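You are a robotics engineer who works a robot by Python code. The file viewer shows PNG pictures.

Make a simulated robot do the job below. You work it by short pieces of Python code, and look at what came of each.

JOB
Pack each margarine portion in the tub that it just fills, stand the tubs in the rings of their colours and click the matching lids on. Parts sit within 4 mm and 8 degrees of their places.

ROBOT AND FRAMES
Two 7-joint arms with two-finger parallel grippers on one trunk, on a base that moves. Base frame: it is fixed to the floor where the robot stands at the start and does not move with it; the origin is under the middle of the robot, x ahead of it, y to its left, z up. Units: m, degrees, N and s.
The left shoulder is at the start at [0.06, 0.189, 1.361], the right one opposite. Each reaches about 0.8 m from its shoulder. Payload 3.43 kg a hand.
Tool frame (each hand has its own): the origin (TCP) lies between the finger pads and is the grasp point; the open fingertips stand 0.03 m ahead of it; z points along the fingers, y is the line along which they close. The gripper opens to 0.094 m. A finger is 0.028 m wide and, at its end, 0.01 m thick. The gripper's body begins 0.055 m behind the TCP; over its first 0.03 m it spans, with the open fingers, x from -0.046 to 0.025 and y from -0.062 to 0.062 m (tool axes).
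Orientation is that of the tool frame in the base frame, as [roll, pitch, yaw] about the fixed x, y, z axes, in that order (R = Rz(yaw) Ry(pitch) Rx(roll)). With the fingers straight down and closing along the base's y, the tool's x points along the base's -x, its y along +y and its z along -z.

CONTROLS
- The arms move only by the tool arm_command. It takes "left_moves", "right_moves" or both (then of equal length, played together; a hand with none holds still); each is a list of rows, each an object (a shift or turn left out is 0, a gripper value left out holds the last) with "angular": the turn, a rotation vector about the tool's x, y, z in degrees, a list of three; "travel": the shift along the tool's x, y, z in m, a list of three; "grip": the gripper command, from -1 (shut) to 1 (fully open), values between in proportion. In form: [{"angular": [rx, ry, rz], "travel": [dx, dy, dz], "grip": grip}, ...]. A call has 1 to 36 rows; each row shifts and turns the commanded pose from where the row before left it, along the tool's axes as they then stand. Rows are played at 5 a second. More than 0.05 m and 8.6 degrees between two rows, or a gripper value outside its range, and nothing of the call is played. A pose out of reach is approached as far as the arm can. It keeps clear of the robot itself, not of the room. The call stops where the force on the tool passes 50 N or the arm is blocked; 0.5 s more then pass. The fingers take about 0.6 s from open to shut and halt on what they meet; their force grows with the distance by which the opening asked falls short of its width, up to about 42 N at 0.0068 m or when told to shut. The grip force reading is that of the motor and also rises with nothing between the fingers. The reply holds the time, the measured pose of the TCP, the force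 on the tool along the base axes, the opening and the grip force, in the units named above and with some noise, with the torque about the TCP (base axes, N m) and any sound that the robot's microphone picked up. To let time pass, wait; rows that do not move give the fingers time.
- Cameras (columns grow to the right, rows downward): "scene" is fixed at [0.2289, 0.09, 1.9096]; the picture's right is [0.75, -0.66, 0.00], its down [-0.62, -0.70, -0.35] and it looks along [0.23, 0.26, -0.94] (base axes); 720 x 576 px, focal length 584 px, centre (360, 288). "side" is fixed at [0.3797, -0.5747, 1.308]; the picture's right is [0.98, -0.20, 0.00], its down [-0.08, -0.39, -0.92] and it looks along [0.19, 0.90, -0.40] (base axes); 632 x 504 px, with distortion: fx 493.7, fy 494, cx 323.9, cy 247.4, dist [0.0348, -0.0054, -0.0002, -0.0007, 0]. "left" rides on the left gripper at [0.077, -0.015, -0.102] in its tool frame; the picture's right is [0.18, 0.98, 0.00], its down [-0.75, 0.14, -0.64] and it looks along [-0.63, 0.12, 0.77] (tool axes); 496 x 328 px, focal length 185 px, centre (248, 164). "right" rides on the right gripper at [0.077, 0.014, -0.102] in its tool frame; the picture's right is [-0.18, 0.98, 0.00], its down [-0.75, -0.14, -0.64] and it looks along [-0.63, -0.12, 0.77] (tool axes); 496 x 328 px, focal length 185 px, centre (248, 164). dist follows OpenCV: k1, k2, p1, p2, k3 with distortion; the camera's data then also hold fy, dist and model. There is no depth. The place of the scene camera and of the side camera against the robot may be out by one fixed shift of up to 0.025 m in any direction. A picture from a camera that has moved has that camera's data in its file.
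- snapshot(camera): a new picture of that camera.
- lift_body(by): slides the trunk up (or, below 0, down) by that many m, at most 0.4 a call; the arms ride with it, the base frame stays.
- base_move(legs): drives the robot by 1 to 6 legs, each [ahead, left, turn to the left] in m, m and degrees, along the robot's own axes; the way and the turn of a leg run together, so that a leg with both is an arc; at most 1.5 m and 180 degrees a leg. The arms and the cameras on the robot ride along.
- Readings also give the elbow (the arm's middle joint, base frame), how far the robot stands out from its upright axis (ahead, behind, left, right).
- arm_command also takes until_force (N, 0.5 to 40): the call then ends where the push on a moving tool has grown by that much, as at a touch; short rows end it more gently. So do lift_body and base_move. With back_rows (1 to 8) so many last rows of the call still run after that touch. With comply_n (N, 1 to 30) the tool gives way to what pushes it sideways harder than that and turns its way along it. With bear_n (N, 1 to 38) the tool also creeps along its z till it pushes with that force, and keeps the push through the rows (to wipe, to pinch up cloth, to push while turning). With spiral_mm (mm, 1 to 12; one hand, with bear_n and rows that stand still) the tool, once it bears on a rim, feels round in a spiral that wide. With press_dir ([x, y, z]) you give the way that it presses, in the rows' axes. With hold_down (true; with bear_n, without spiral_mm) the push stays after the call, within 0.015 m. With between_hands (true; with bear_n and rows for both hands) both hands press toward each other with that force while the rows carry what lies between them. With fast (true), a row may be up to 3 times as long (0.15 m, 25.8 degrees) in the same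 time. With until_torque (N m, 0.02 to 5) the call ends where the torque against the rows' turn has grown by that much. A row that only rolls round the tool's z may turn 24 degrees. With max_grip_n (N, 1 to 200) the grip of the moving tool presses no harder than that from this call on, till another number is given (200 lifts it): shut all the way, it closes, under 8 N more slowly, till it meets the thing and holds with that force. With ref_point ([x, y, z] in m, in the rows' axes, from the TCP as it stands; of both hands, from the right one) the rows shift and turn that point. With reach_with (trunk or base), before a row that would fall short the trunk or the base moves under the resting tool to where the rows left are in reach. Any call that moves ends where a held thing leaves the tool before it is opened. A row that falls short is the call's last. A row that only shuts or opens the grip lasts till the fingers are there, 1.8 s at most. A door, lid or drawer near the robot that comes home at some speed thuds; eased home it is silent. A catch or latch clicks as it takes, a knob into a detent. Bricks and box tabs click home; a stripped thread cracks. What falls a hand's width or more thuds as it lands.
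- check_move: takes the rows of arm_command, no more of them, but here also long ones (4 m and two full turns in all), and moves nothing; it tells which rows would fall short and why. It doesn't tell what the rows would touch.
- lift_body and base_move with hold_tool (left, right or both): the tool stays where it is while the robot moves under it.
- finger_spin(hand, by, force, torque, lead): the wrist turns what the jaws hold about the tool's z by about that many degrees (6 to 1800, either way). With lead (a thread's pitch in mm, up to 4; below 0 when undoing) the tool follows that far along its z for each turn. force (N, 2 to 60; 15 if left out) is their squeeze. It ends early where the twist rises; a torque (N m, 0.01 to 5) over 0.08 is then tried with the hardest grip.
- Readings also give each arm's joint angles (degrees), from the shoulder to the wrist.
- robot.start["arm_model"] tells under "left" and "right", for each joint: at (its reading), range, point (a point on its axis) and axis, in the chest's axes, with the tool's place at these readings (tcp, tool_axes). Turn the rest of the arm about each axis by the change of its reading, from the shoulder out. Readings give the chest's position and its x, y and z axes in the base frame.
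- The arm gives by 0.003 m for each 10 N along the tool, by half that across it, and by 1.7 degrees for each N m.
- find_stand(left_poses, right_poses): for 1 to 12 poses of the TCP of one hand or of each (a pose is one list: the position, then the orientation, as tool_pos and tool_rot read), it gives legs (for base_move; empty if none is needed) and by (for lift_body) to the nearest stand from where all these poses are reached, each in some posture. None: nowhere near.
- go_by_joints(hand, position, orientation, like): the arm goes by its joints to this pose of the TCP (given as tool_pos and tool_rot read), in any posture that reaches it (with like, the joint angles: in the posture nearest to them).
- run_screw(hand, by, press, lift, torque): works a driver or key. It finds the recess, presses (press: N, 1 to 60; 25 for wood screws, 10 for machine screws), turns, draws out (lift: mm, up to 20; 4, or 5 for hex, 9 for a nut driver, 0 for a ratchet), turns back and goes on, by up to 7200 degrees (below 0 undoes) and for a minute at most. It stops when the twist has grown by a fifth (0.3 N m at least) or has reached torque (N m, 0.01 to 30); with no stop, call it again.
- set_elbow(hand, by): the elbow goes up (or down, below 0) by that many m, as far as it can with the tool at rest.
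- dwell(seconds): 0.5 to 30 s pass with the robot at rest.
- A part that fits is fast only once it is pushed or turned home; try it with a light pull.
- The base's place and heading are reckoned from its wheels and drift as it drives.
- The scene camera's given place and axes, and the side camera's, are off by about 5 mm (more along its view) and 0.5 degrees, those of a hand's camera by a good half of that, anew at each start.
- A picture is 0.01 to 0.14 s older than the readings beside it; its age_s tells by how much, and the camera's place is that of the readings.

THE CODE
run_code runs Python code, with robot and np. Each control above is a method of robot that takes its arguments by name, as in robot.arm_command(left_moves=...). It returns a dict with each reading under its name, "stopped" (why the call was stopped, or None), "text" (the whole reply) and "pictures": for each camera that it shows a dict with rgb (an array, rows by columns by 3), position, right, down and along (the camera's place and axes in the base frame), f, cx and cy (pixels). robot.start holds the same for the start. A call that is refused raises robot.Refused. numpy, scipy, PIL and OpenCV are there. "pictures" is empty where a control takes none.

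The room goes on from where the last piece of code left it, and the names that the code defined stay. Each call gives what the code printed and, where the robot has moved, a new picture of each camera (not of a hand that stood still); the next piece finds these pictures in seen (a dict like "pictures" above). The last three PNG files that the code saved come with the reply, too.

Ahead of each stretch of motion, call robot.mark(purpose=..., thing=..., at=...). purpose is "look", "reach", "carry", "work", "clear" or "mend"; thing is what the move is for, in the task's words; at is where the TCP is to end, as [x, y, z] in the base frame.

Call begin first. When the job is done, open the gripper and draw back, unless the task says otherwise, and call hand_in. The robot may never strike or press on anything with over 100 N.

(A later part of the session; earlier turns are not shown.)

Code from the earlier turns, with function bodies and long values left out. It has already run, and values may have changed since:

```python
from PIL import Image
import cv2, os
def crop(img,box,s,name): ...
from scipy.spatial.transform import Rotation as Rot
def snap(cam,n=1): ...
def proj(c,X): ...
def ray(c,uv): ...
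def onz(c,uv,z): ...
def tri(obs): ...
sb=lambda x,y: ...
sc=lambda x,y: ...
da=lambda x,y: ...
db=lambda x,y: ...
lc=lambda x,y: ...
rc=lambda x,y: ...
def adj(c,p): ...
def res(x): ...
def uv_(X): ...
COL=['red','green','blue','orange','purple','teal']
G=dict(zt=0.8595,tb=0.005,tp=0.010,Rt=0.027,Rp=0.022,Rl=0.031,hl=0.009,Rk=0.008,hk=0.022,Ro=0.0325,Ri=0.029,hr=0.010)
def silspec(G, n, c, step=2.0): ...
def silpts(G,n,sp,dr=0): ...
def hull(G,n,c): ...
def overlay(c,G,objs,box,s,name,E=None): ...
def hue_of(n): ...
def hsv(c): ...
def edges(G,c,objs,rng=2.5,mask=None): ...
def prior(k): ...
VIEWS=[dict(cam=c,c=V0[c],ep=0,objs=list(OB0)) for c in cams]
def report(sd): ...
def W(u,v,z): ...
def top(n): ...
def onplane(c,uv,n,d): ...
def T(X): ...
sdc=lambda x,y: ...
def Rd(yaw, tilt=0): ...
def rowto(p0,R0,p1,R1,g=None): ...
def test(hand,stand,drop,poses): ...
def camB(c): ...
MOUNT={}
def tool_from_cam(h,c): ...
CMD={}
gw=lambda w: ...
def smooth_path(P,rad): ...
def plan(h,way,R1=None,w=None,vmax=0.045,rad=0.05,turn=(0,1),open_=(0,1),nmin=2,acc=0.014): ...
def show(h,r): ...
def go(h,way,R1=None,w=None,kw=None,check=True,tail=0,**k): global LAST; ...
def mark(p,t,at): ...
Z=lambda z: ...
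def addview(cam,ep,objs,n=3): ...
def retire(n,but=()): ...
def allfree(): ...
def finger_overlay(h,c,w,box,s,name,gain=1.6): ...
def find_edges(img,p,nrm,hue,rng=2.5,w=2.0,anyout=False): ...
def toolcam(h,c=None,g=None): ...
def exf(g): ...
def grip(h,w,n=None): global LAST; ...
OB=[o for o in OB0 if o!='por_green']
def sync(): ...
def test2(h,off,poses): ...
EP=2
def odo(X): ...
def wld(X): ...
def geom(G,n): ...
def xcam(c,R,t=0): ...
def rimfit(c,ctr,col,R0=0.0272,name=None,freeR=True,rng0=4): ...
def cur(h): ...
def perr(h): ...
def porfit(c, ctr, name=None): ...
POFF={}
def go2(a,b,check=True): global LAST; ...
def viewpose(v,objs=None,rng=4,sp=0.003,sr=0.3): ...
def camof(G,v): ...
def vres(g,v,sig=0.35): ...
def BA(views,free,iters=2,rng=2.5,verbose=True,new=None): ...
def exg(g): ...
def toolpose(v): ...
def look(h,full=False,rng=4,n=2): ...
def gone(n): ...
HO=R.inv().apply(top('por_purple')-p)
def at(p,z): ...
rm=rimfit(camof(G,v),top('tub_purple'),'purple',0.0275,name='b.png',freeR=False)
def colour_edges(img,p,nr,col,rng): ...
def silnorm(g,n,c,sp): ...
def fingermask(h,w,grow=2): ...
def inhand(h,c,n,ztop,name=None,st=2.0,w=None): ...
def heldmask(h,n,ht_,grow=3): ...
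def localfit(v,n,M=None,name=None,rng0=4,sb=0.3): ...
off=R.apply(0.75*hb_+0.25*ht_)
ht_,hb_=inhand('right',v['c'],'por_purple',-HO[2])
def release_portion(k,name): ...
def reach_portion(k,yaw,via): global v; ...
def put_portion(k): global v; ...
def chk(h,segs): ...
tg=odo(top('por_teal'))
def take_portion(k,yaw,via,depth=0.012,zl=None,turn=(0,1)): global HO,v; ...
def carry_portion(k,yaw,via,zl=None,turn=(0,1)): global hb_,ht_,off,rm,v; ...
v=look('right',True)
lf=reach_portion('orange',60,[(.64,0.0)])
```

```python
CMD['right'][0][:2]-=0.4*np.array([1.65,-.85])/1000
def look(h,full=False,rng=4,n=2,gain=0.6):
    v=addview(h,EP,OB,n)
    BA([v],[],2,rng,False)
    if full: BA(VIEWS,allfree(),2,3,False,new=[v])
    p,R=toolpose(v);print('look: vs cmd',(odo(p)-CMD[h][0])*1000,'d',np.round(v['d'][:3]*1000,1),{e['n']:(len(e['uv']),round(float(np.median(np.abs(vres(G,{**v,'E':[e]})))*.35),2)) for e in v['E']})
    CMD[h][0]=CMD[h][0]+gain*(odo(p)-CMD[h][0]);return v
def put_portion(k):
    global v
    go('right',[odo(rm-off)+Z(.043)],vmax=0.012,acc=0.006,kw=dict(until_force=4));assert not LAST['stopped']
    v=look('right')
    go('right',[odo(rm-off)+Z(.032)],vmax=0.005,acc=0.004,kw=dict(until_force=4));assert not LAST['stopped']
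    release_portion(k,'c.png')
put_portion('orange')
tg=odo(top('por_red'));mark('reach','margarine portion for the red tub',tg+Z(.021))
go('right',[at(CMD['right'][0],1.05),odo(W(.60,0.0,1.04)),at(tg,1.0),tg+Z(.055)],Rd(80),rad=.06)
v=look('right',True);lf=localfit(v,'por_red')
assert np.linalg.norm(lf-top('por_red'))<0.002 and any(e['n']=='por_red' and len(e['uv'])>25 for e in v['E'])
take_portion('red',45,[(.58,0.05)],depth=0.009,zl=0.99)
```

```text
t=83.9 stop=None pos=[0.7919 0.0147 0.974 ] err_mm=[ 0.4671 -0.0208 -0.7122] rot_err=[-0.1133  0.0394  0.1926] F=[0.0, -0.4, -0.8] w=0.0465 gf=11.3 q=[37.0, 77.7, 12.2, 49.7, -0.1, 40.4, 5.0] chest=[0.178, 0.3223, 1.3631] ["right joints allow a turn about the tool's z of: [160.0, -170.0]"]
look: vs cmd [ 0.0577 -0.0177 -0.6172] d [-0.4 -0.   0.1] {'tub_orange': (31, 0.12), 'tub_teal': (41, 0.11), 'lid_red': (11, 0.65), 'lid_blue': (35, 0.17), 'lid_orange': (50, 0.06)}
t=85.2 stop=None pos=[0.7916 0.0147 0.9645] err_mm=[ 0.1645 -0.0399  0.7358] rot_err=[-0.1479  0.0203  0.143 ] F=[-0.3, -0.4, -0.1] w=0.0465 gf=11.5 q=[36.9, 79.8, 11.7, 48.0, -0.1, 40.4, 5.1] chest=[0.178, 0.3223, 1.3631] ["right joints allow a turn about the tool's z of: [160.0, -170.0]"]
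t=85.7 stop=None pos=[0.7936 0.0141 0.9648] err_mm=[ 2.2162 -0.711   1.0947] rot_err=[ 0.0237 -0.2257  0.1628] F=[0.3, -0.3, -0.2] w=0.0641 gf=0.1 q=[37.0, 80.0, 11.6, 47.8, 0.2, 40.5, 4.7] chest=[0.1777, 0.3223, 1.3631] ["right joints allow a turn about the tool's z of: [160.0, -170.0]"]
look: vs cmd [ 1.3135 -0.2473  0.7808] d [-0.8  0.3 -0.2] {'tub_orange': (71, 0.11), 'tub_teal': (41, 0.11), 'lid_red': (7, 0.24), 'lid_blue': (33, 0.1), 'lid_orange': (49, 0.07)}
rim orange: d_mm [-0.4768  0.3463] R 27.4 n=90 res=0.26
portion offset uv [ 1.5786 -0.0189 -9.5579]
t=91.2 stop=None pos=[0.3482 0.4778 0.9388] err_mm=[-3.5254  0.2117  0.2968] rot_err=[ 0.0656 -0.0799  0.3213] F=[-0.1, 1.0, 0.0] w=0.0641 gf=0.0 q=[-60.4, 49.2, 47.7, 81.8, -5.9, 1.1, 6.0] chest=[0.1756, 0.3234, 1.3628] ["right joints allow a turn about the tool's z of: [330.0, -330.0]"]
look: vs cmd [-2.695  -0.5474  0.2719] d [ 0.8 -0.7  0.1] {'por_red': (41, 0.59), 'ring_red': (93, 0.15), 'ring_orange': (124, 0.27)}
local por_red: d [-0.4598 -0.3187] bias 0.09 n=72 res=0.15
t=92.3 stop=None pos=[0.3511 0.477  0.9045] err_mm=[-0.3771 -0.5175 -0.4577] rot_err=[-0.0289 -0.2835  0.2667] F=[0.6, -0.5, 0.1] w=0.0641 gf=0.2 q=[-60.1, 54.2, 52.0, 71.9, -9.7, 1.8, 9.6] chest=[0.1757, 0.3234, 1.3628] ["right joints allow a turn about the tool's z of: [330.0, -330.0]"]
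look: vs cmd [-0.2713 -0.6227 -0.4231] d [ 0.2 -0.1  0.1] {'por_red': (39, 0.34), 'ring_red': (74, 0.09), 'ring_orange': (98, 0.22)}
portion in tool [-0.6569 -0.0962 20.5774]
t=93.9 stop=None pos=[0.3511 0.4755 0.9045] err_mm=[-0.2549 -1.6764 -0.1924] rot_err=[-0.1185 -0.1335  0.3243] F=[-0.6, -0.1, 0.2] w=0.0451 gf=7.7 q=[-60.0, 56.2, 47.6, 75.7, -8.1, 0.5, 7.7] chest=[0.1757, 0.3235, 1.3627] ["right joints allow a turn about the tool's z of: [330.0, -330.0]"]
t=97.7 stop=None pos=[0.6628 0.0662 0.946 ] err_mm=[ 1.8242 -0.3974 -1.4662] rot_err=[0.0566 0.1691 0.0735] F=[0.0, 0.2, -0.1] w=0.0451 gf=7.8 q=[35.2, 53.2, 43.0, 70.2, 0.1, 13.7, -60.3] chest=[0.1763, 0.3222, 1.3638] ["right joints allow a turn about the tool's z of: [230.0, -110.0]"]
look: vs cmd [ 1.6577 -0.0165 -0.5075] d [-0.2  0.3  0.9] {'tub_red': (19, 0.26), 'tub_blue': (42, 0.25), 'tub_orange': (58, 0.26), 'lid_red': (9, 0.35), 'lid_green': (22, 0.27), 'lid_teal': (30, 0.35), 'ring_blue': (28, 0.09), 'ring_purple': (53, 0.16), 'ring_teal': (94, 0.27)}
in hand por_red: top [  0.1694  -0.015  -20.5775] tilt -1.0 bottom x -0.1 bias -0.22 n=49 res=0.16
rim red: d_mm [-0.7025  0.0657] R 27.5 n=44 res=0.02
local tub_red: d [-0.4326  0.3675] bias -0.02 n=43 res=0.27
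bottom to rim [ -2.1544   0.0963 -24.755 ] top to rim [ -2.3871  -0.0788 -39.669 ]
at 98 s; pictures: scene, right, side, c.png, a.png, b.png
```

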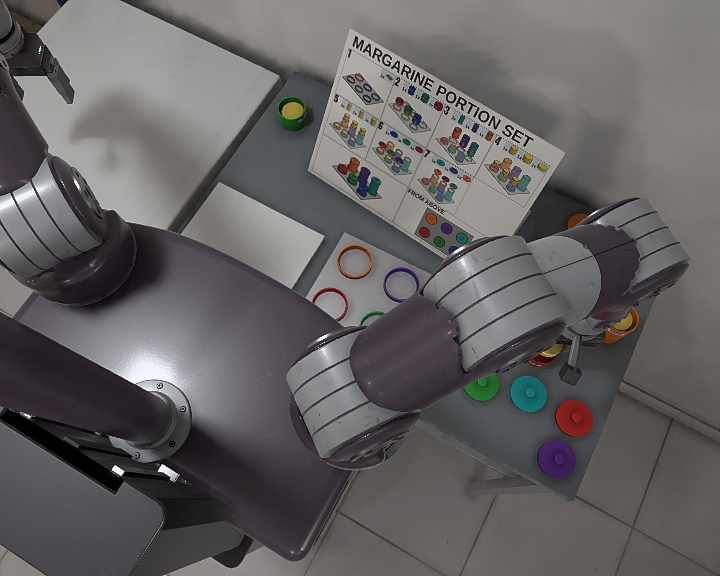

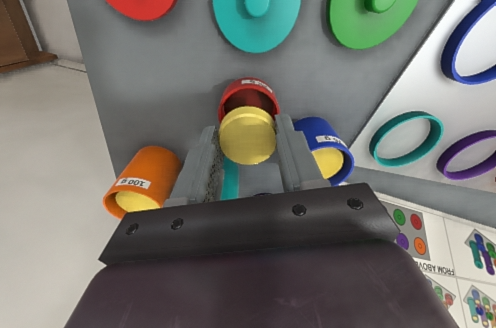

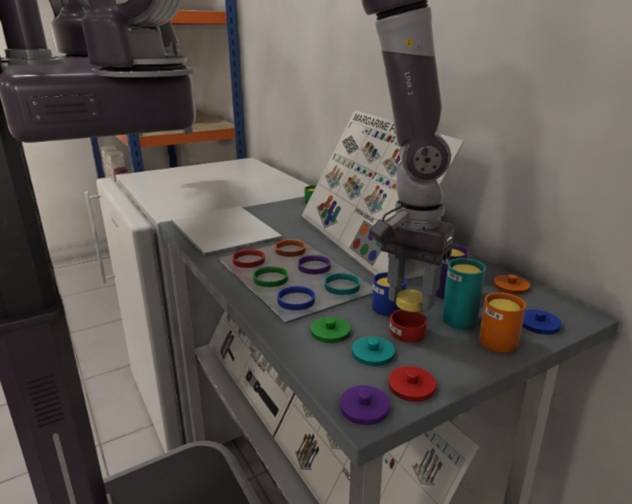

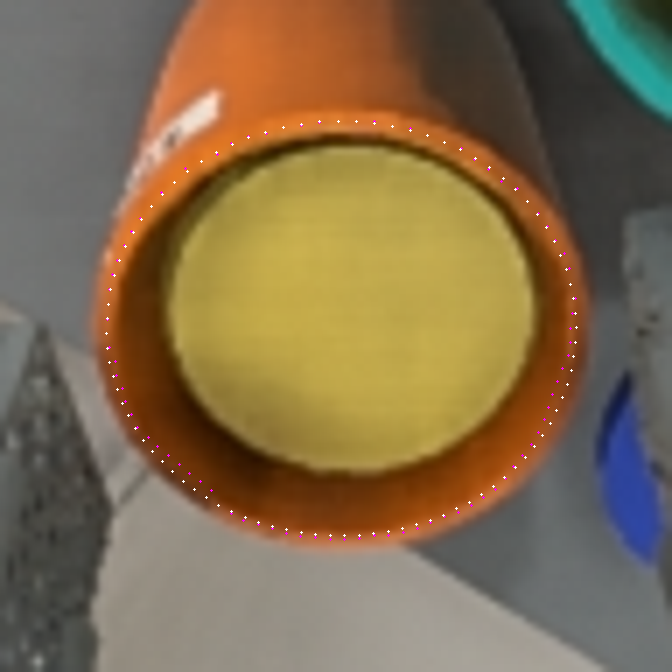

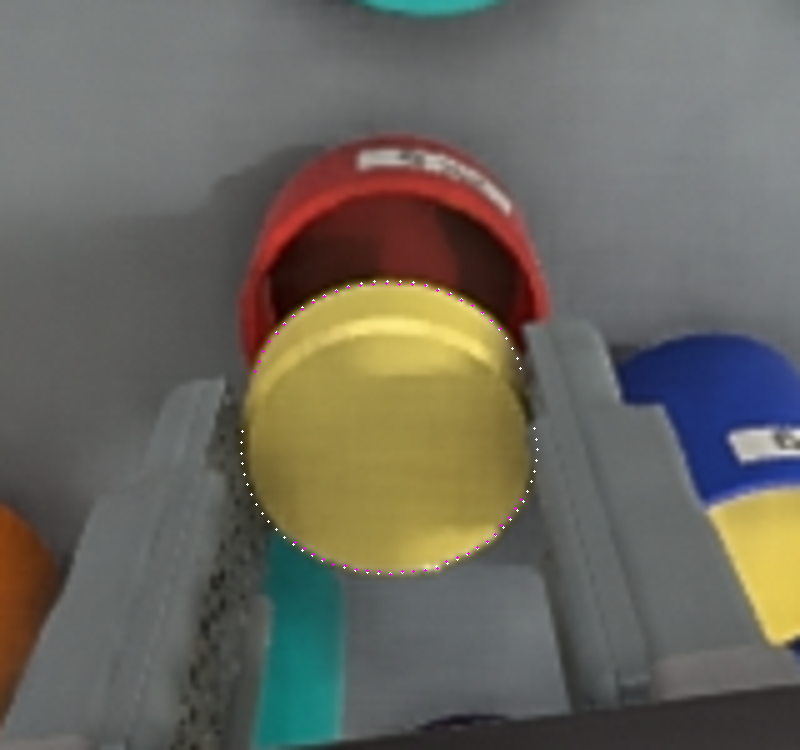

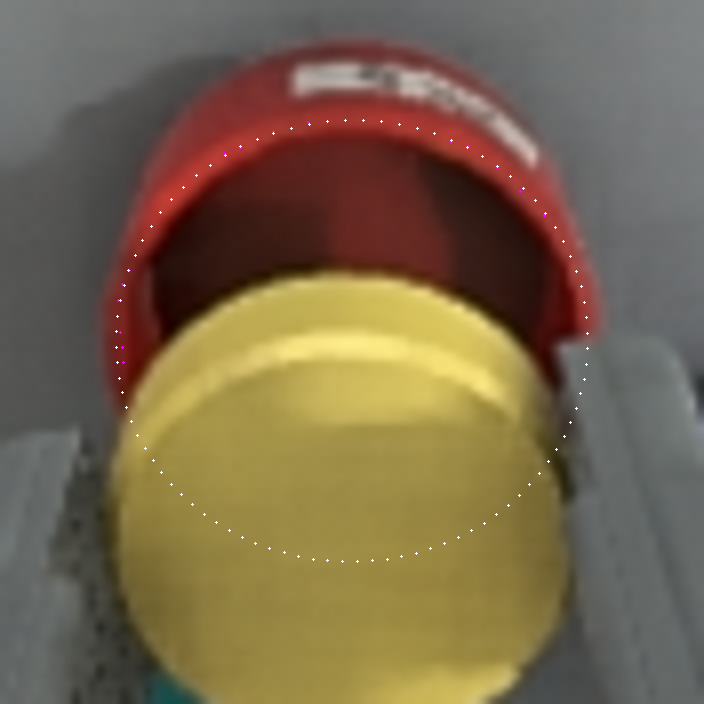

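```python
def release_portion(k,name):
    mark('clear',f'margarine portion in the {k} tub',CMD['right'][0])
    grip('right',0.072)
    v=look('right',True);c=camof(G,v)
    rm=rimfit(c,top('tub_'+k),k,0.0275,name=name)
    POFF[k]=porfit(c,rm-Z(.008))-rm;print('portion offset uv',T(POFF[k])*1000)
put_portion('red')
def unwrap(c,ctr):
    a=np.radians(np.arange(60,300,0.25)+20);z=np.arange(0,0.026,0.0005)
    A,Zz=np.meshgrid(a,z);X=np.stack([ctr[0]+.0292*np.cos(A),ctr[1]+.0292*np.sin(A),ctr[2]-Zz],-1)
    p=proj(c,X.reshape(-1,3)).reshape(*A.shape,2);I=cv2.remap(c['rgb'],(p-.5).astype(np.float32),None,cv2.INTER_CUBIC)
    d=c['position']-X;vis=(d[...,0]*np.cos(A)+d[...,1]*np.sin(A))>0;I[~vis]=0;return I
rows=[]
for k in COL:
    ctr=top('tub_'+k);cand=[]
    for v_ in VIEWS:
        c=camof(G,v_);a=np.radians(20+(270 if k=='green' else 185));nn=np.array([np.cos(a),np.sin(a),0]);X=ctr+nn*.029-Z(.012);d=c['position']-X;p=proj(c,X)[0]
        if v_['cam'] in MOUNT and (-d@c['along']<0.03 or not(10<p[0]<486 and 10<p[1]<200) or fingermask(v_['cam'],.066)[int(p[1]),int(p[0])]): continue
        cand.append((c['f']*(d@nn)/(d@d),c))
    cand.sort(key=lambda t:-t[0])
    for c in [camof(G,VIEWS[0])]+[t[1] for t in cand[:2]]:
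        if k=='green': c=xcam(c,Rot.from_euler('z',-90,degrees=True),ctr-Rot.from_euler('z',-90,degrees=True).apply(ctr))
        rows.append(unwrap(c,ctr))
I=np.vstack(rows+[np.zeros((25,960,3),np.uint8)])
for a in range(70,300,10):
    x=(a-60)*4;I[::4,x]=(255,255,0) if a==180 else (150,150,150);cv2.putText(I,str(a),(x-14,len(I)-6),0,.4,(255,255,255))
Image.fromarray(I).save('a.png')
rg=np.array([top('ring_'+k) for k in COL]);d=rg[0]-rg[2]+rg[3]-rg[5];print('board heading',np.degrees(np.arctan2(d[1],d[0]))-90)
print({k:round(G[k]*1000,2) for k in G if k in('zt','tb','tp','Rt','Rp','Rl','hl','Ro','Ri','hr','fw','fg','hp_red','hp_teal','ht_red','ht_teal') or k.startswith(('c_left','c_right','e2'))})
```

```text
t=98.9 stop=None pos=[0.6604 0.0677 0.93  ] err_mm=[-0.0222  1.0711  0.3807] rot_err=[0.009  0.0543 0.0662] F=[0.3, -0.2, 0.1] w=0.0451 gf=7.9 q=[35.2, 56.5, 42.8, 68.0, 0.1, 12.8, -60.2] chest=[0.1762, 0.3221, 1.3638] ["right joints allow a turn about the tool's z of: [230.0, -110.0]"]
look: vs cmd [0.6381 0.4686 0.2819] d [ 0.6 -0.5 -0.1] {'tub_red': (17, 0.22), 'tub_blue': (32, 0.34), 'tub_orange': (54, 0.29), 'tub_teal': (8, 0.35), 'lid_red': (13, 0.3), 'lid_green': (23, 0.18), 'lid_teal': (32, 0.27), 'ring_blue': (21, 0.18), 'ring_purple': (44, 0.16), 'ring_teal': (86, 0.34)}
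t=100.1 stop=None pos=[0.6613 0.0663 0.9193] err_mm=[ 0.8995 -0.3604  0.6172] rot_err=[0.0318 0.126  0.0026] F=[0.4, -0.1, -0.5] w=0.0451 gf=7.9 q=[35.3, 58.8, 42.4, 66.3, 0.1, 12.5, -60.4] chest=[0.1762, 0.3221, 1.3638] ["right joints allow a turn about the tool's z of: [230.0, -110.0]"]
t=100.7 stop=None pos=[0.66   0.0676 0.919 ] err_mm=[-0.3874  0.8907  0.3211] rot_err=[-0.0236  0.173   0.135 ] F=[0.1, 0.1, 0.3] w=0.0719 gf=0.1 q=[35.2, 58.8, 42.5, 66.4, -0.2, 12.4, -60.0] chest=[0.1762, 0.3221, 1.3638] ["right joints allow a turn about the tool's z of: [230.0, -110.0]"]
look: vs cmd [-0.1951  0.3807  0.0519] d [ 0.1 -0.4 -0.3] {'tub_red': (60, 0.16), 'tub_blue': (21, 0.22), 'tub_orange': (47, 0.2), 'tub_teal': (22, 0.29), 'lid_red': (16, 0.2), 'lid_green': (25, 0.09), 'lid_teal': (34, 0.22), 'ring_blue': (12, 0.18), 'ring_purple': (40, 0.22), 'ring_teal': (90, 0.2)}
rim red: d_mm [-0.8475  0.1113] R 27.4 n=90 res=0.24
portion offset uv [  1.611   -0.2164 -10.7383]
board heading 21.156462524863613
{'zt': 860.29, 'tb': 4.16, 'tp': 9.04, 'Rt': 29.0, 'Rp': 22.88, 'Rl': 32.52, 'hl': 8.6, 'Ro': 34.11, 'Ri': 29.55, 'hr': 11.68, 'ht_red': 26.96, 'hp_red': 14.88, 'ht_teal': 102.53, 'hp_teal': 90.44, 'c_left_0': -0.95, 'c_left_1': -1.19, 'c_left_2': -4.45, 'c_left_3': 0.61, 'c_left_4': 0.81, 'c_left_5': -2.8, 'c_left_f': -0.56, 'c_left_e': -0.26, 'c_right_0': -0.2, 'c_right_1': -0.8, 'c_right_2': 0.64, 'c_right_3': 2.68, 'c_right_4': 1.92, 'c_right_5': 2.51, 'c_right_f': -0.29, 'c_right_e': -0.24, 'fw': 13.91, 'fg': 1.0, 'e2_x': 0.53, 'e2_y': 7.01, 'e2_t': -2.71}
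at 101 s; pictures: scene, right, side, c.png, a.png
```

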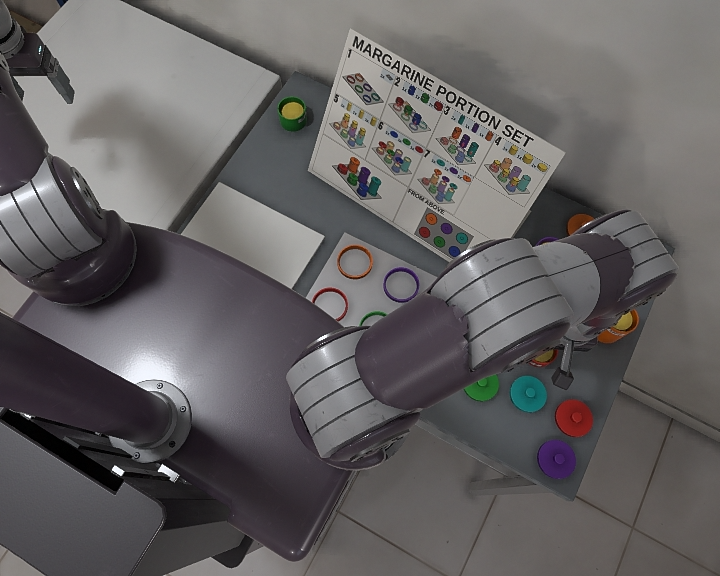

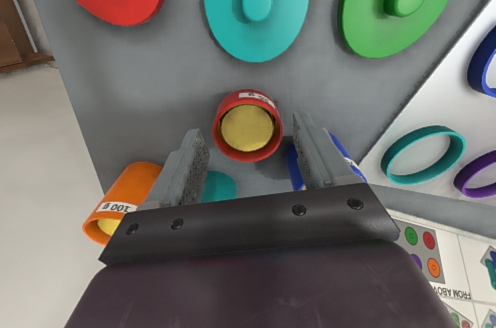

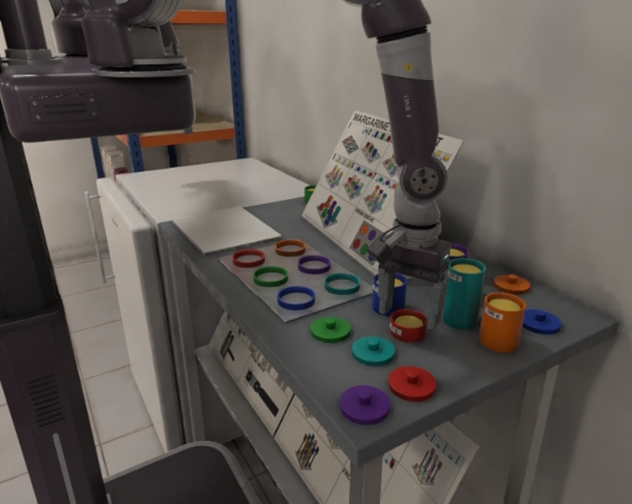

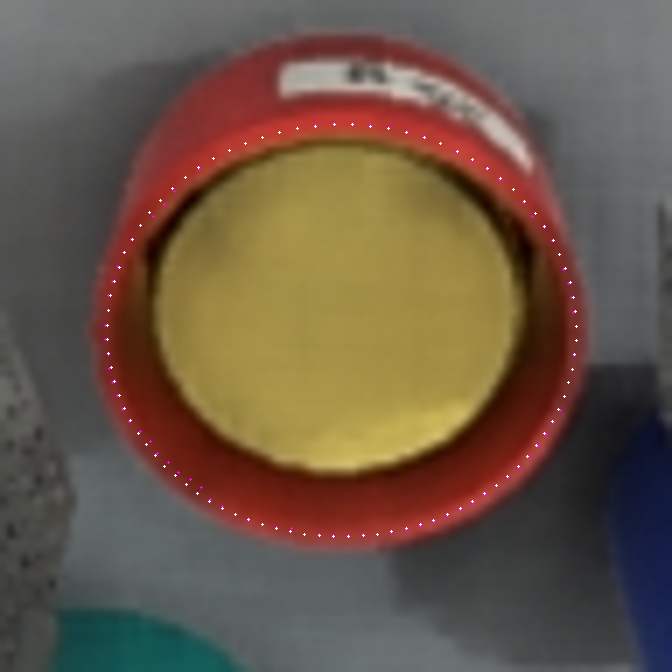

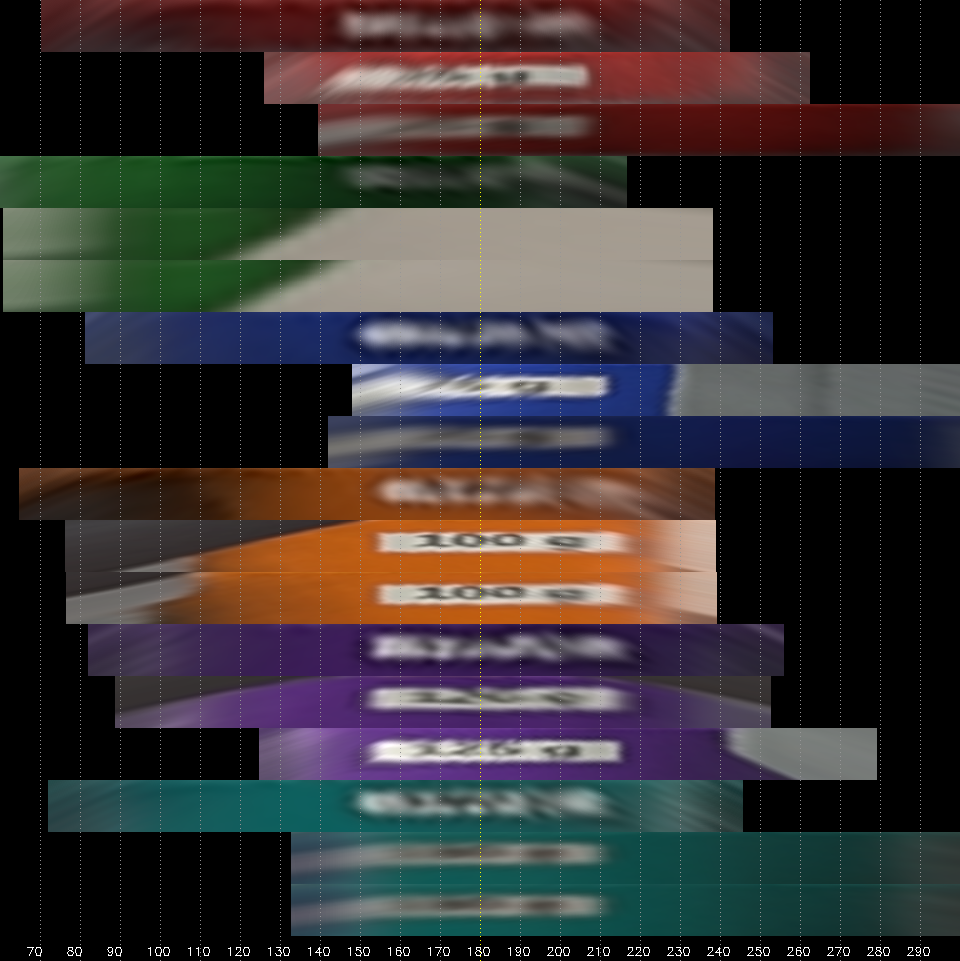

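```python
cand=[]
for i,v_ in enumerate(VIEWS):
    if v_['cam']!='right': continue
    c=camof(G,v_)
    for e in v_['E']:
        if e['n'].startswith('ring') and len(e['uv'])>60:
            d=c['position']-top(e['n']);cand.append((round(-d@c['along'],3),round(np.degrees(np.arctan2(np.hypot(*d[:2]),d[2]))),i,e['n']))
print(sorted(cand)[:10],sorted(cand,key=lambda t:t[1])[:5])
def ringzoom(i,n,name,circ):
    c=camof(G,VIEWS[i]);a=np.linspace(0,2*np.pi,60);E=np.stack([np.cos(a),np.sin(a),0*a],1);p=proj(c,top(n)+E*.04)
    box=tuple(int(q) for q in (*(p.min(0)-8),*(p.max(0)+8)));k=900//max(box[2]-box[0],box[3]-box[1])
    I=np.array(Image.fromarray(c['rgb']).crop(box).resize(((box[2]-box[0])*k,(box[3]-box[1])*k),Image.BICUBIC))
    for R_,dz,col in circ:
        for q in proj(c,top(n)+E*R_+Z(dz)): cv2.circle(I,tuple(int(b) for b in (q-box[:2])*k),1,col,-1)
    Image.fromarray(I).save(name)
circ=[(.034,0,(255,255,255)),(.031,0,(0,255,255)),(.031,-G['hr'],(255,255,0))]
for t_,nm in zip([sorted(cand)[0],sorted(cand,key=lambda t:t[1])[0],sorted(cand)[3]],'abc'): ringzoom(t_[2],t_[3],nm+'.png',circ)
```

```text
[(np.float64(0.111), 39, 34, 'ring_red'), (np.float64(0.137), 33, 33, 'ring_red'), (np.float64(0.148), 28, 22, 'ring_teal'), (np.float64(0.149), 28, 14, 'ring_red'), (np.float64(0.153), 57, 34, 'ring_orange'), (np.float64(0.155), 27, 21, 'ring_teal'), (np.float64(0.169), 54, 19, 'ring_orange'), (np.float64(0.179), 50, 33, 'ring_orange'), (np.float64(0.185), 23, 13, 'ring_red'), (np.float64(0.185), 56, 37, 'ring_teal')] [(np.float64(0.315), 18, 6, 'ring_red'), (np.float64(0.19), 22, 20, 'ring_teal'), (np.float64(0.185), 23, 13, 'ring_red'), (np.float64(0.321), 27, 9, 'ring_purple'), (np.float64(0.155), 27, 21, 'ring_teal')]
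at 101 s; pictures: a.png, b.png, c.png
```

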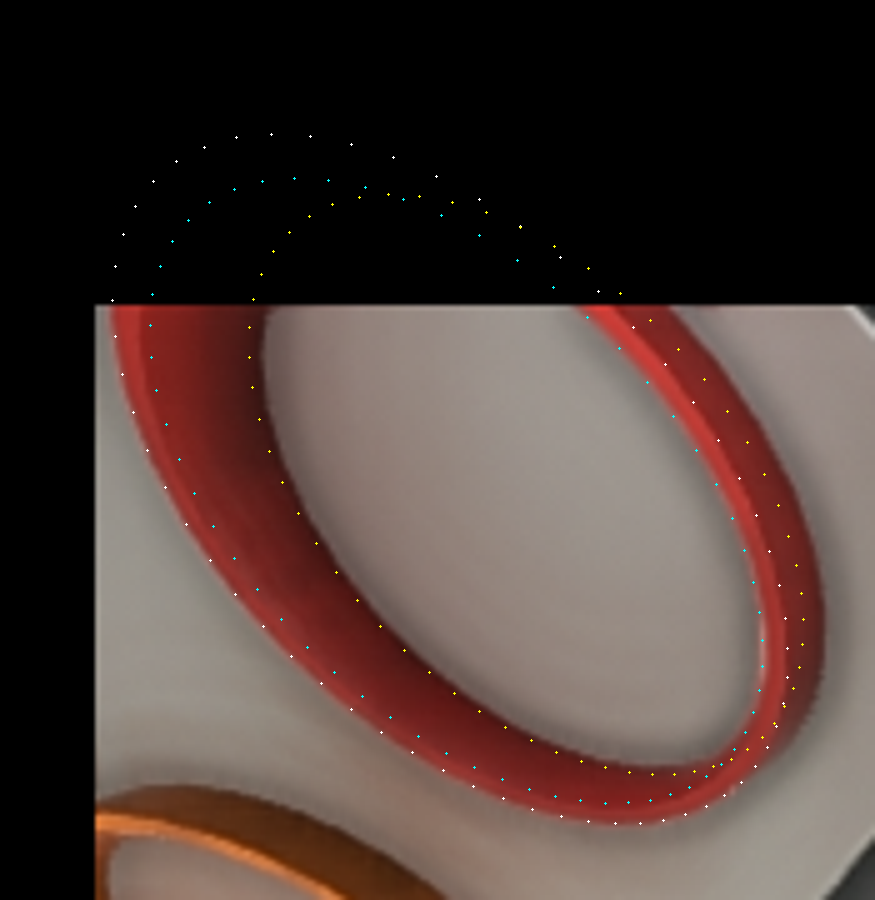

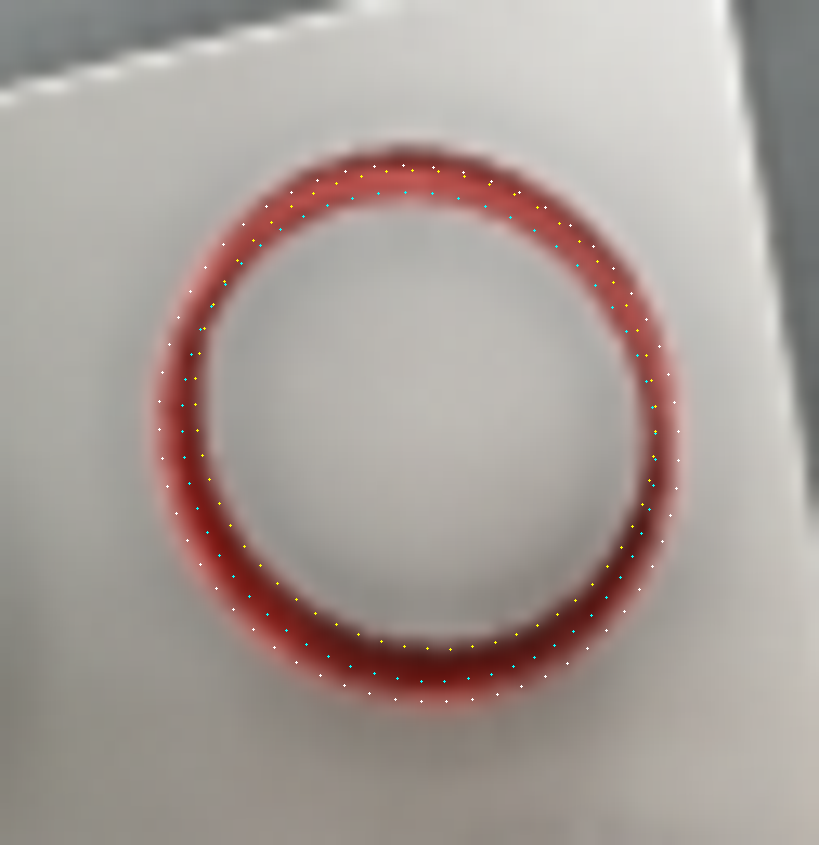

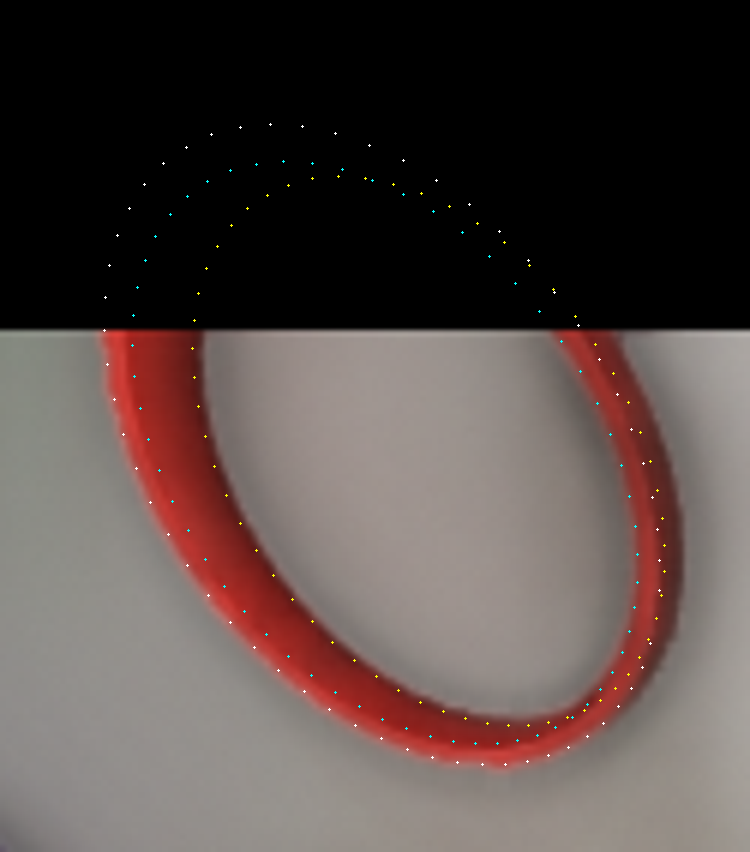

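```python
G['Ri2']=0.0312;G['Ri']=0.030
def silpts(G,n,sp,dr=0):
    x,y,R,z0,z1=geom(G,n);r=np.where(sp[:,2]>0,np.where(sp[:,1]>.5,G['Ri2'],G['Ri'])-dr,R+dr)
    return np.stack([x+r*np.cos(sp[:,0]),y+r*np.sin(sp[:,0]),z0+(z1-z0)*sp[:,1]],1)
sd=BA(VIEWS,allfree(),2)
def summary(): print({k:round(G[k]*1000,2) for k in G if k in('zt','tb','tp','Rt','Rp','Rl','hl','Ro','Ri','Ri2','hr','fw','fg','hp_red','hp_teal','ht_red','ht_teal') or k.startswith(('c_right',f'e{EP}'))})
summary();print((odo(toolpose(VIEWS[-1])[0])-CMD['right'][0])*1000)
TURN=dict(red=5,green=-87,blue=0,orange=-5,purple=-3,teal=1)
def yawof(h): x=-CMD[h][1].apply([1,0,0]);return np.degrees(np.arctan2(x[1],x[0]))
def take_tub(h,k,depth):
    global HO,v
    tg=odo(top('tub_'+k))
    go(h,[tg+Z(.030-depth)],vmax=0.018,acc=0.007)
    v=look(h);p,R=toolpose(v);rm=rimfit(camof(G,v),top('tub_'+k),k,0.0275);HO=R.inv().apply(rm-p);print('tub in tool',HO*1000)
    assert np.abs(HO[:2]).max()<0.004
    grip(h,0,16);gone('tub_'+k);assert 0.054<LAST[h+'_width']<0.061
def carry_tub(h,k,way,turn=(0,1),rad=0.06):
    global v,off,rg_,HT
    tt=odo(top('ring_'+k));L=HO[2]+G['ht_'+k];ze=tt[2]+L+0.022
    mark('carry',f'{k} tub to the {k} ring',tt+Z(L-G['hr']))
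    go(h,way+[at(tt,max(ze+.02,way[-1][2])),at(tt,ze)],Rd(yawof(h)+TURN[k]),rad=rad,tail=1,turn=turn)
    over_ring(h,k)
def over_ring(h,k):
    global v,off,rg_,HT
    v=look(h,True);p,R=toolpose(v);c=camof(G,v)
    HT=R.inv().apply(rimfit(c,p+R.apply(HO),k,0.0275,name='a.png')-p);print('tub in tool',HT*1000)
    rg_=localfit(v,'ring_'+k,heldmask(h,'tub_'+k,HT),'b.png')
    off=R.apply(HT+Z(G['ht_'+k]));print('foot to ring',(rg_-p-off)*1000)
mark('reach','red tub',odo(top('tub_red'))+Z(.019))
take_tub('right','red',0.011)
carry_tub('right','red',[at(CMD['right'][0],0.97),odo(W(.57,-.08,0.98))])
```

```text
[('r', 179, 0.08), ('r', 170, 0.1), ('r', 202, 0.11), ('r', 254, 0.14), ('r', 219, 0.12), ('r', 378, 0.14), ('r', 354, 0.16), ('r', 369, 0.18)]
{'zt': 860.23, 'tb': 4.31, 'tp': 9.14, 'Rt': 28.98, 'Rp': 22.87, 'Rl': 32.49, 'hl': 8.51, 'Ro': 34.11, 'Ri': 29.38, 'hr': 11.74, 'ht_red': 26.91, 'hp_red': 14.77, 'ht_teal': 102.51, 'hp_teal': 90.38, 'c_right_0': -0.19, 'c_right_1': -0.73, 'c_right_2': 0.74, 'c_right_3': 3.12, 'c_right_4': 1.9, 'c_right_5': 2.46, 'c_right_f': -0.58, 'c_right_e': -0.2, 'fw': 13.9, 'fg': 0.99, 'e2_x': 0.56, 'e2_y': 6.89, 'e2_t': -2.65, 'Ri2': 31.16}
[-0.1043  0.1233  0.0229]
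t=101.8 stop=None pos=[0.6613 0.0657 0.9058] err_mm=[ 0.5883 -1.0581 -0.3849] rot_err=[0.0017 0.2142 0.0283] F=[-0.2, -0.6, -0.8] w=0.0719 gf=0.1 q=[35.3, 61.7, 41.8, 64.2, -0.1, 12.4, -60.1] chest=[0.1762, 0.3221, 1.3638] ["right joints allow a turn about the tool's z of: [230.0, -110.0]"]
look: vs cmd [ 0.6919 -0.4449 -0.0993] d [0.1 0.6 0.3] {'tub_red': (57, 0.18), 'tub_blue': (21, 0.17), 'tub_orange': (48, 0.19), 'tub_teal': (16, 0.41), 'lid_red': (15, 0.14), 'lid_green': (22, 0.14), 'lid_teal': (33, 0.23), 'ring_blue': (7, 0.19), 'ring_purple': (23, 0.1), 'ring_teal': (103, 0.26)}
rim red: d_mm [-0.751   0.0118] R 27.5 n=90 res=0.25
tub in tool [ 0.6431  1.2968 18.9058]
t=103.5 stop=None pos=[0.6608 0.0662 0.9072] err_mm=[-0.2887 -0.2657  1.1414] rot_err=[-0.05    0.0313  0.3971] F=[0.4, -0.1, 1.0] w=0.0569 gf=15.0 q=[35.3, 61.5, 42.0, 64.4, 0.3, 12.0, -60.9] chest=[0.1761, 0.3222, 1.3638] ["right joints allow a turn about the tool's z of: [230.0, -110.0]"]
t=107.6 stop=None pos=[0.4231 0.3826 0.9442] err_mm=[-2.0399 -1.1191  0.0688] rot_err=[ 0.269  -0.22    0.2382] F=[0.5, 0.0, -0.7] w=0.0569 gf=15.1 q=[-39.6, 41.0, 60.5, 86.6, -0.2, -8.4, 9.5] chest=[0.1762, 0.3242, 1.3683] ["right joints allow a turn about the tool's z of: [320.0, -340.0]"]
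look: vs cmd [-2.1498 -1.4441 -0.1666] d [-0.  -0.4 -0.2] {'tub_purple': (12, 0.29), 'ring_red': (51, 0.13), 'ring_green': (84, 0.11), 'ring_blue': (52, 0.09), 'ring_orange': (48, 0.15), 'ring_purple': (107, 0.11), 'ring_teal': (76, 0.09)}
rim red: d_mm [ 0.4773 -0.5774] R 27.3 n=61 res=0.26
tub in tool [ 0.7809  0.5604 18.9052]
local ring_red: d [0.922  0.5843] bias -1.53 n=43 res=0.47
foot to ring [  3.8909   2.1243 -22.045 ]
at 108 s; pictures: scene, right, side, a.png, b.png
```

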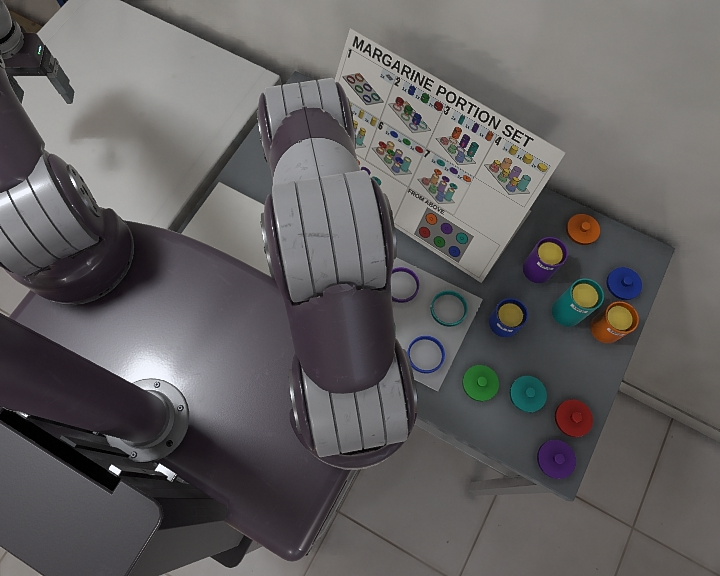

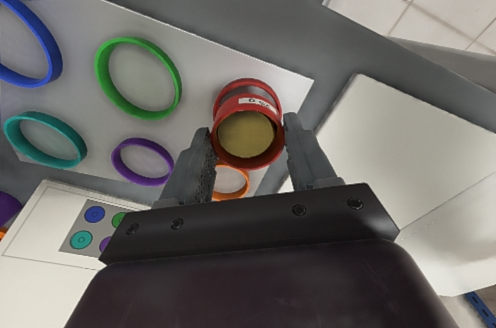

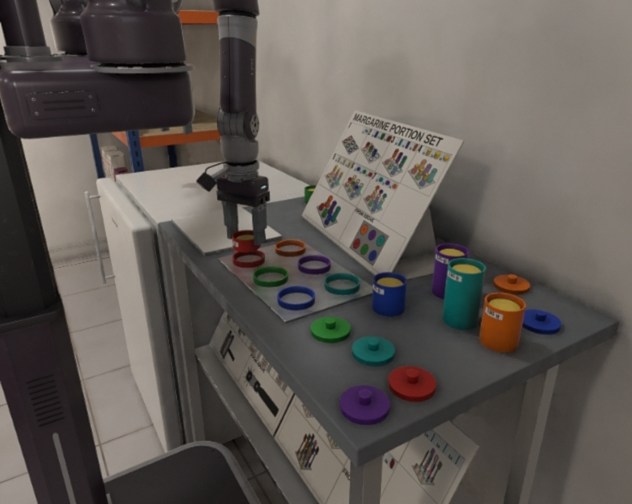

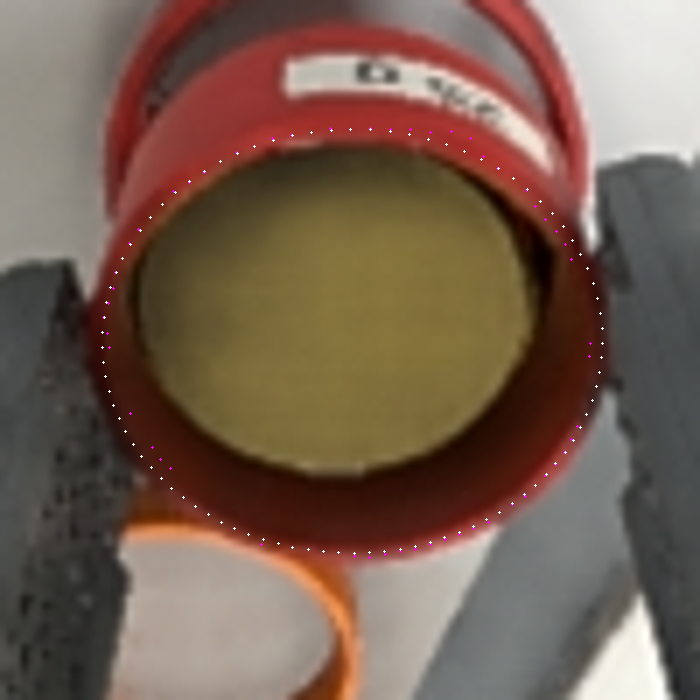

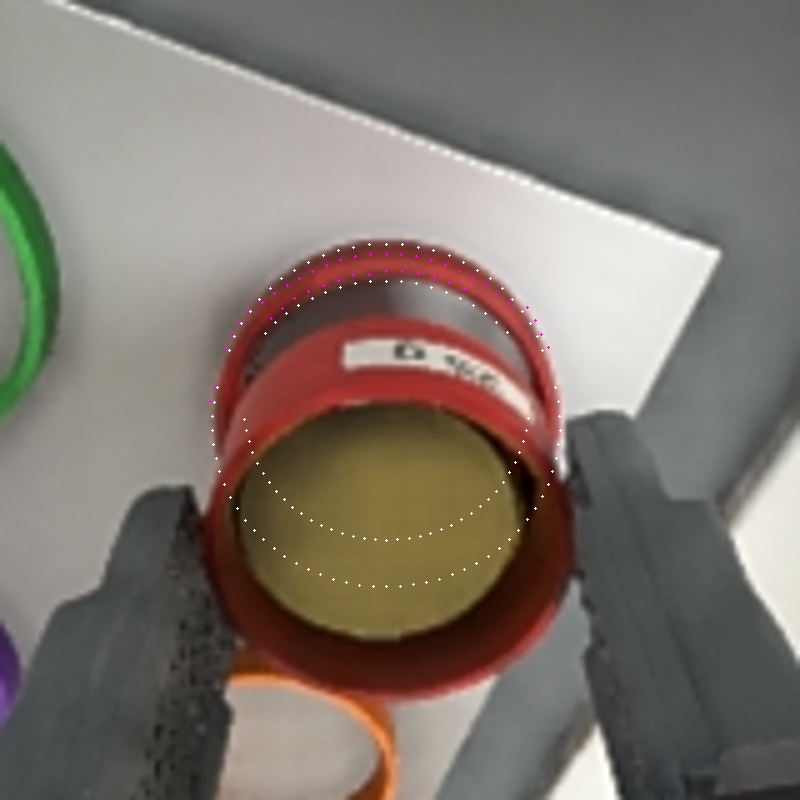

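```python
def over_ring(h,k):
    global v,off,HT
    v=look(h,True);p,R=toolpose(v);c=camof(G,v)
    HT=R.inv().apply(rimfit(c,p+R.apply(HO),k,0.0275)-p);print('tub in tool',HT*1000)
    t_,b_=inhand(h,v['c'],'tub_'+k,-HO[2],'a.png',st=1.0)
    HT=np.array([(HT[0]+HO[0])/2-0.0003,0.0001,HO[2]])
    off=R.apply(HT+Z(G['ht_'+k]));print('foot to ring',(top('ring_'+k)-p-off)*1000)
    overlay(c,G,OB,(0,0,496,260),3,'b.png',v['E'])
def set_tub(h,k):
    global v
    go(h,[odo(top('ring_'+k)-off)+Z(.004)],vmax=0.008,acc=0.004)
    v=look(h,gain=0.7);p,R=toolpose(v);d=top('ring_'+k)-p-R.apply(HT+Z(G['ht_'+k]));print('foot to ring',d*1000)
    assert np.hypot(*d[:2])<0.0025
    t=odo(top('ring_'+k)-off)
    go(h,[t+Z(.0015),t-Z(G['hr']+.0015)],vmax=0.003,acc=0.003,rad=0.001,kw=dict(until_force=3.5))
    v=look(h,gain=1);p,R=toolpose(v);d=top('ring_'+k)-Z(G['hr'])-p-R.apply(HT+Z(G['ht_'+k]));print('foot to seat',d*1000)
    assert abs(d[2])<0.0025
    mark('clear',f'{k} tub in its ring',CMD[h][0]+Z(.06))
    grip(h,0.074)
    v=look(h,gain=1);c=camof(G,v);ctr=at(top('ring_'+k),G['zt']+G['tb']+G['ht_'+k])
    RIM[k]=rimfit(c,ctr,k,0.0275,name='c.png');POFF[k]=porfit(c,RIM[k]-Z(.008))-ctr;print('portion offset from ring',POFF[k]*1000)
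RIM={}
HT=np.array([0.0004,0.0002,HO[2]]);off=toolpose(v)[1].apply(HT+Z(G['ht_red']))
set_tub('right','red')
```

```text
t=108.7 stop=None pos=[0.4263 0.3846 0.925 ] err_mm=[ 0.8215  0.8793 -0.8852] rot_err=[ 0.256  -0.1677  0.2962] F=[0.1, 0.3, 0.6] w=0.0569 gf=16.0 q=[-39.4, 45.4, 60.1, 82.8, -0.1, -8.6, 9.2] chest=[0.1763, 0.3243, 1.3684] ["right joints allow a turn about the tool's z of: [320.0, -340.0]"]
look: vs cmd [ 0.2335  0.8893 -0.3828] d [-0.6  0.1  0.5] {'ring_red': (35, 0.14), 'ring_green': (91, 0.14), 'ring_blue': (33, 0.1), 'ring_orange': (35, 0.14), 'ring_purple': (102, 0.11), 'ring_teal': (72, 0.12)}
foot to ring [-0.2345 -0.8689 -3.6172]
t=110.7 stop=stopped in row 7 (right hand): the force on the tool changed by as much as was asked; the commanded pose now lies on the row's line, as far along as the tool got pos=[0.4264 0.383  0.9117] err_mm=[ 0.9507 -0.7743  3.0367] rot_err=[ 0.1931 -0.2207  0.2566] F=[0.5, 0.0, -0.5] w=0.0569 gf=15.5 q=[-39.3, 48.6, 60.0, 80.2, -0.1, -9.2, 9.1] chest=[0.1764, 0.3246, 1.3683] ["right joints allow a turn about the tool's z of: [320.0, -340.0]", "stopped in row 7 (right hand): the force on the tool changed by as much as was asked; the commanded pose now lies on the row's line, as far along as the tool got"]
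look: vs cmd [-1.1369  0.7234 -0.3916] d [-1.   0.6 -0.4] {'ring_red': (45, 0.19), 'ring_green': (95, 0.11), 'ring_blue': (15, 0.11), 'ring_orange': (33, 0.15), 'ring_purple': (106, 0.11), 'ring_teal': (60, 0.12)}
foot to seat [ 0.2042  0.0602 -1.1452]
t=111.4 stop=None pos=[0.4268 0.3829 0.9114] err_mm=[ 1.5957 -0.7468  0.1054] rot_err=[-0.0634  0.0283 -0.0102] F=[0.4, -1.0, 1.1] w=0.0743 gf=0.0 q=[-39.3, 48.7, 59.9, 80.1, 0.0, -9.0, 9.0] chest=[0.1763, 0.3243, 1.3683] ["right joints allow a turn about the tool's z of: [320.0, -340.0]"]
look: vs cmd [ 0.457  -0.0283 -0.4333] d [-1.   0.6 -0.5] {'ring_red': (57, 0.16), 'ring_green': (83, 0.11), 'ring_blue': (15, 0.09), 'ring_orange': (43, 0.17), 'ring_purple': (74, 0.12), 'ring_teal': (62, 0.2)}
rim red: d_mm [-0.1969 -0.6089] R 27.5 n=89 res=0.25
portion offset from ring [  0.9871  -2.1768 -10.4461]
at 111 s; pictures: scene, right, side, c.png
```

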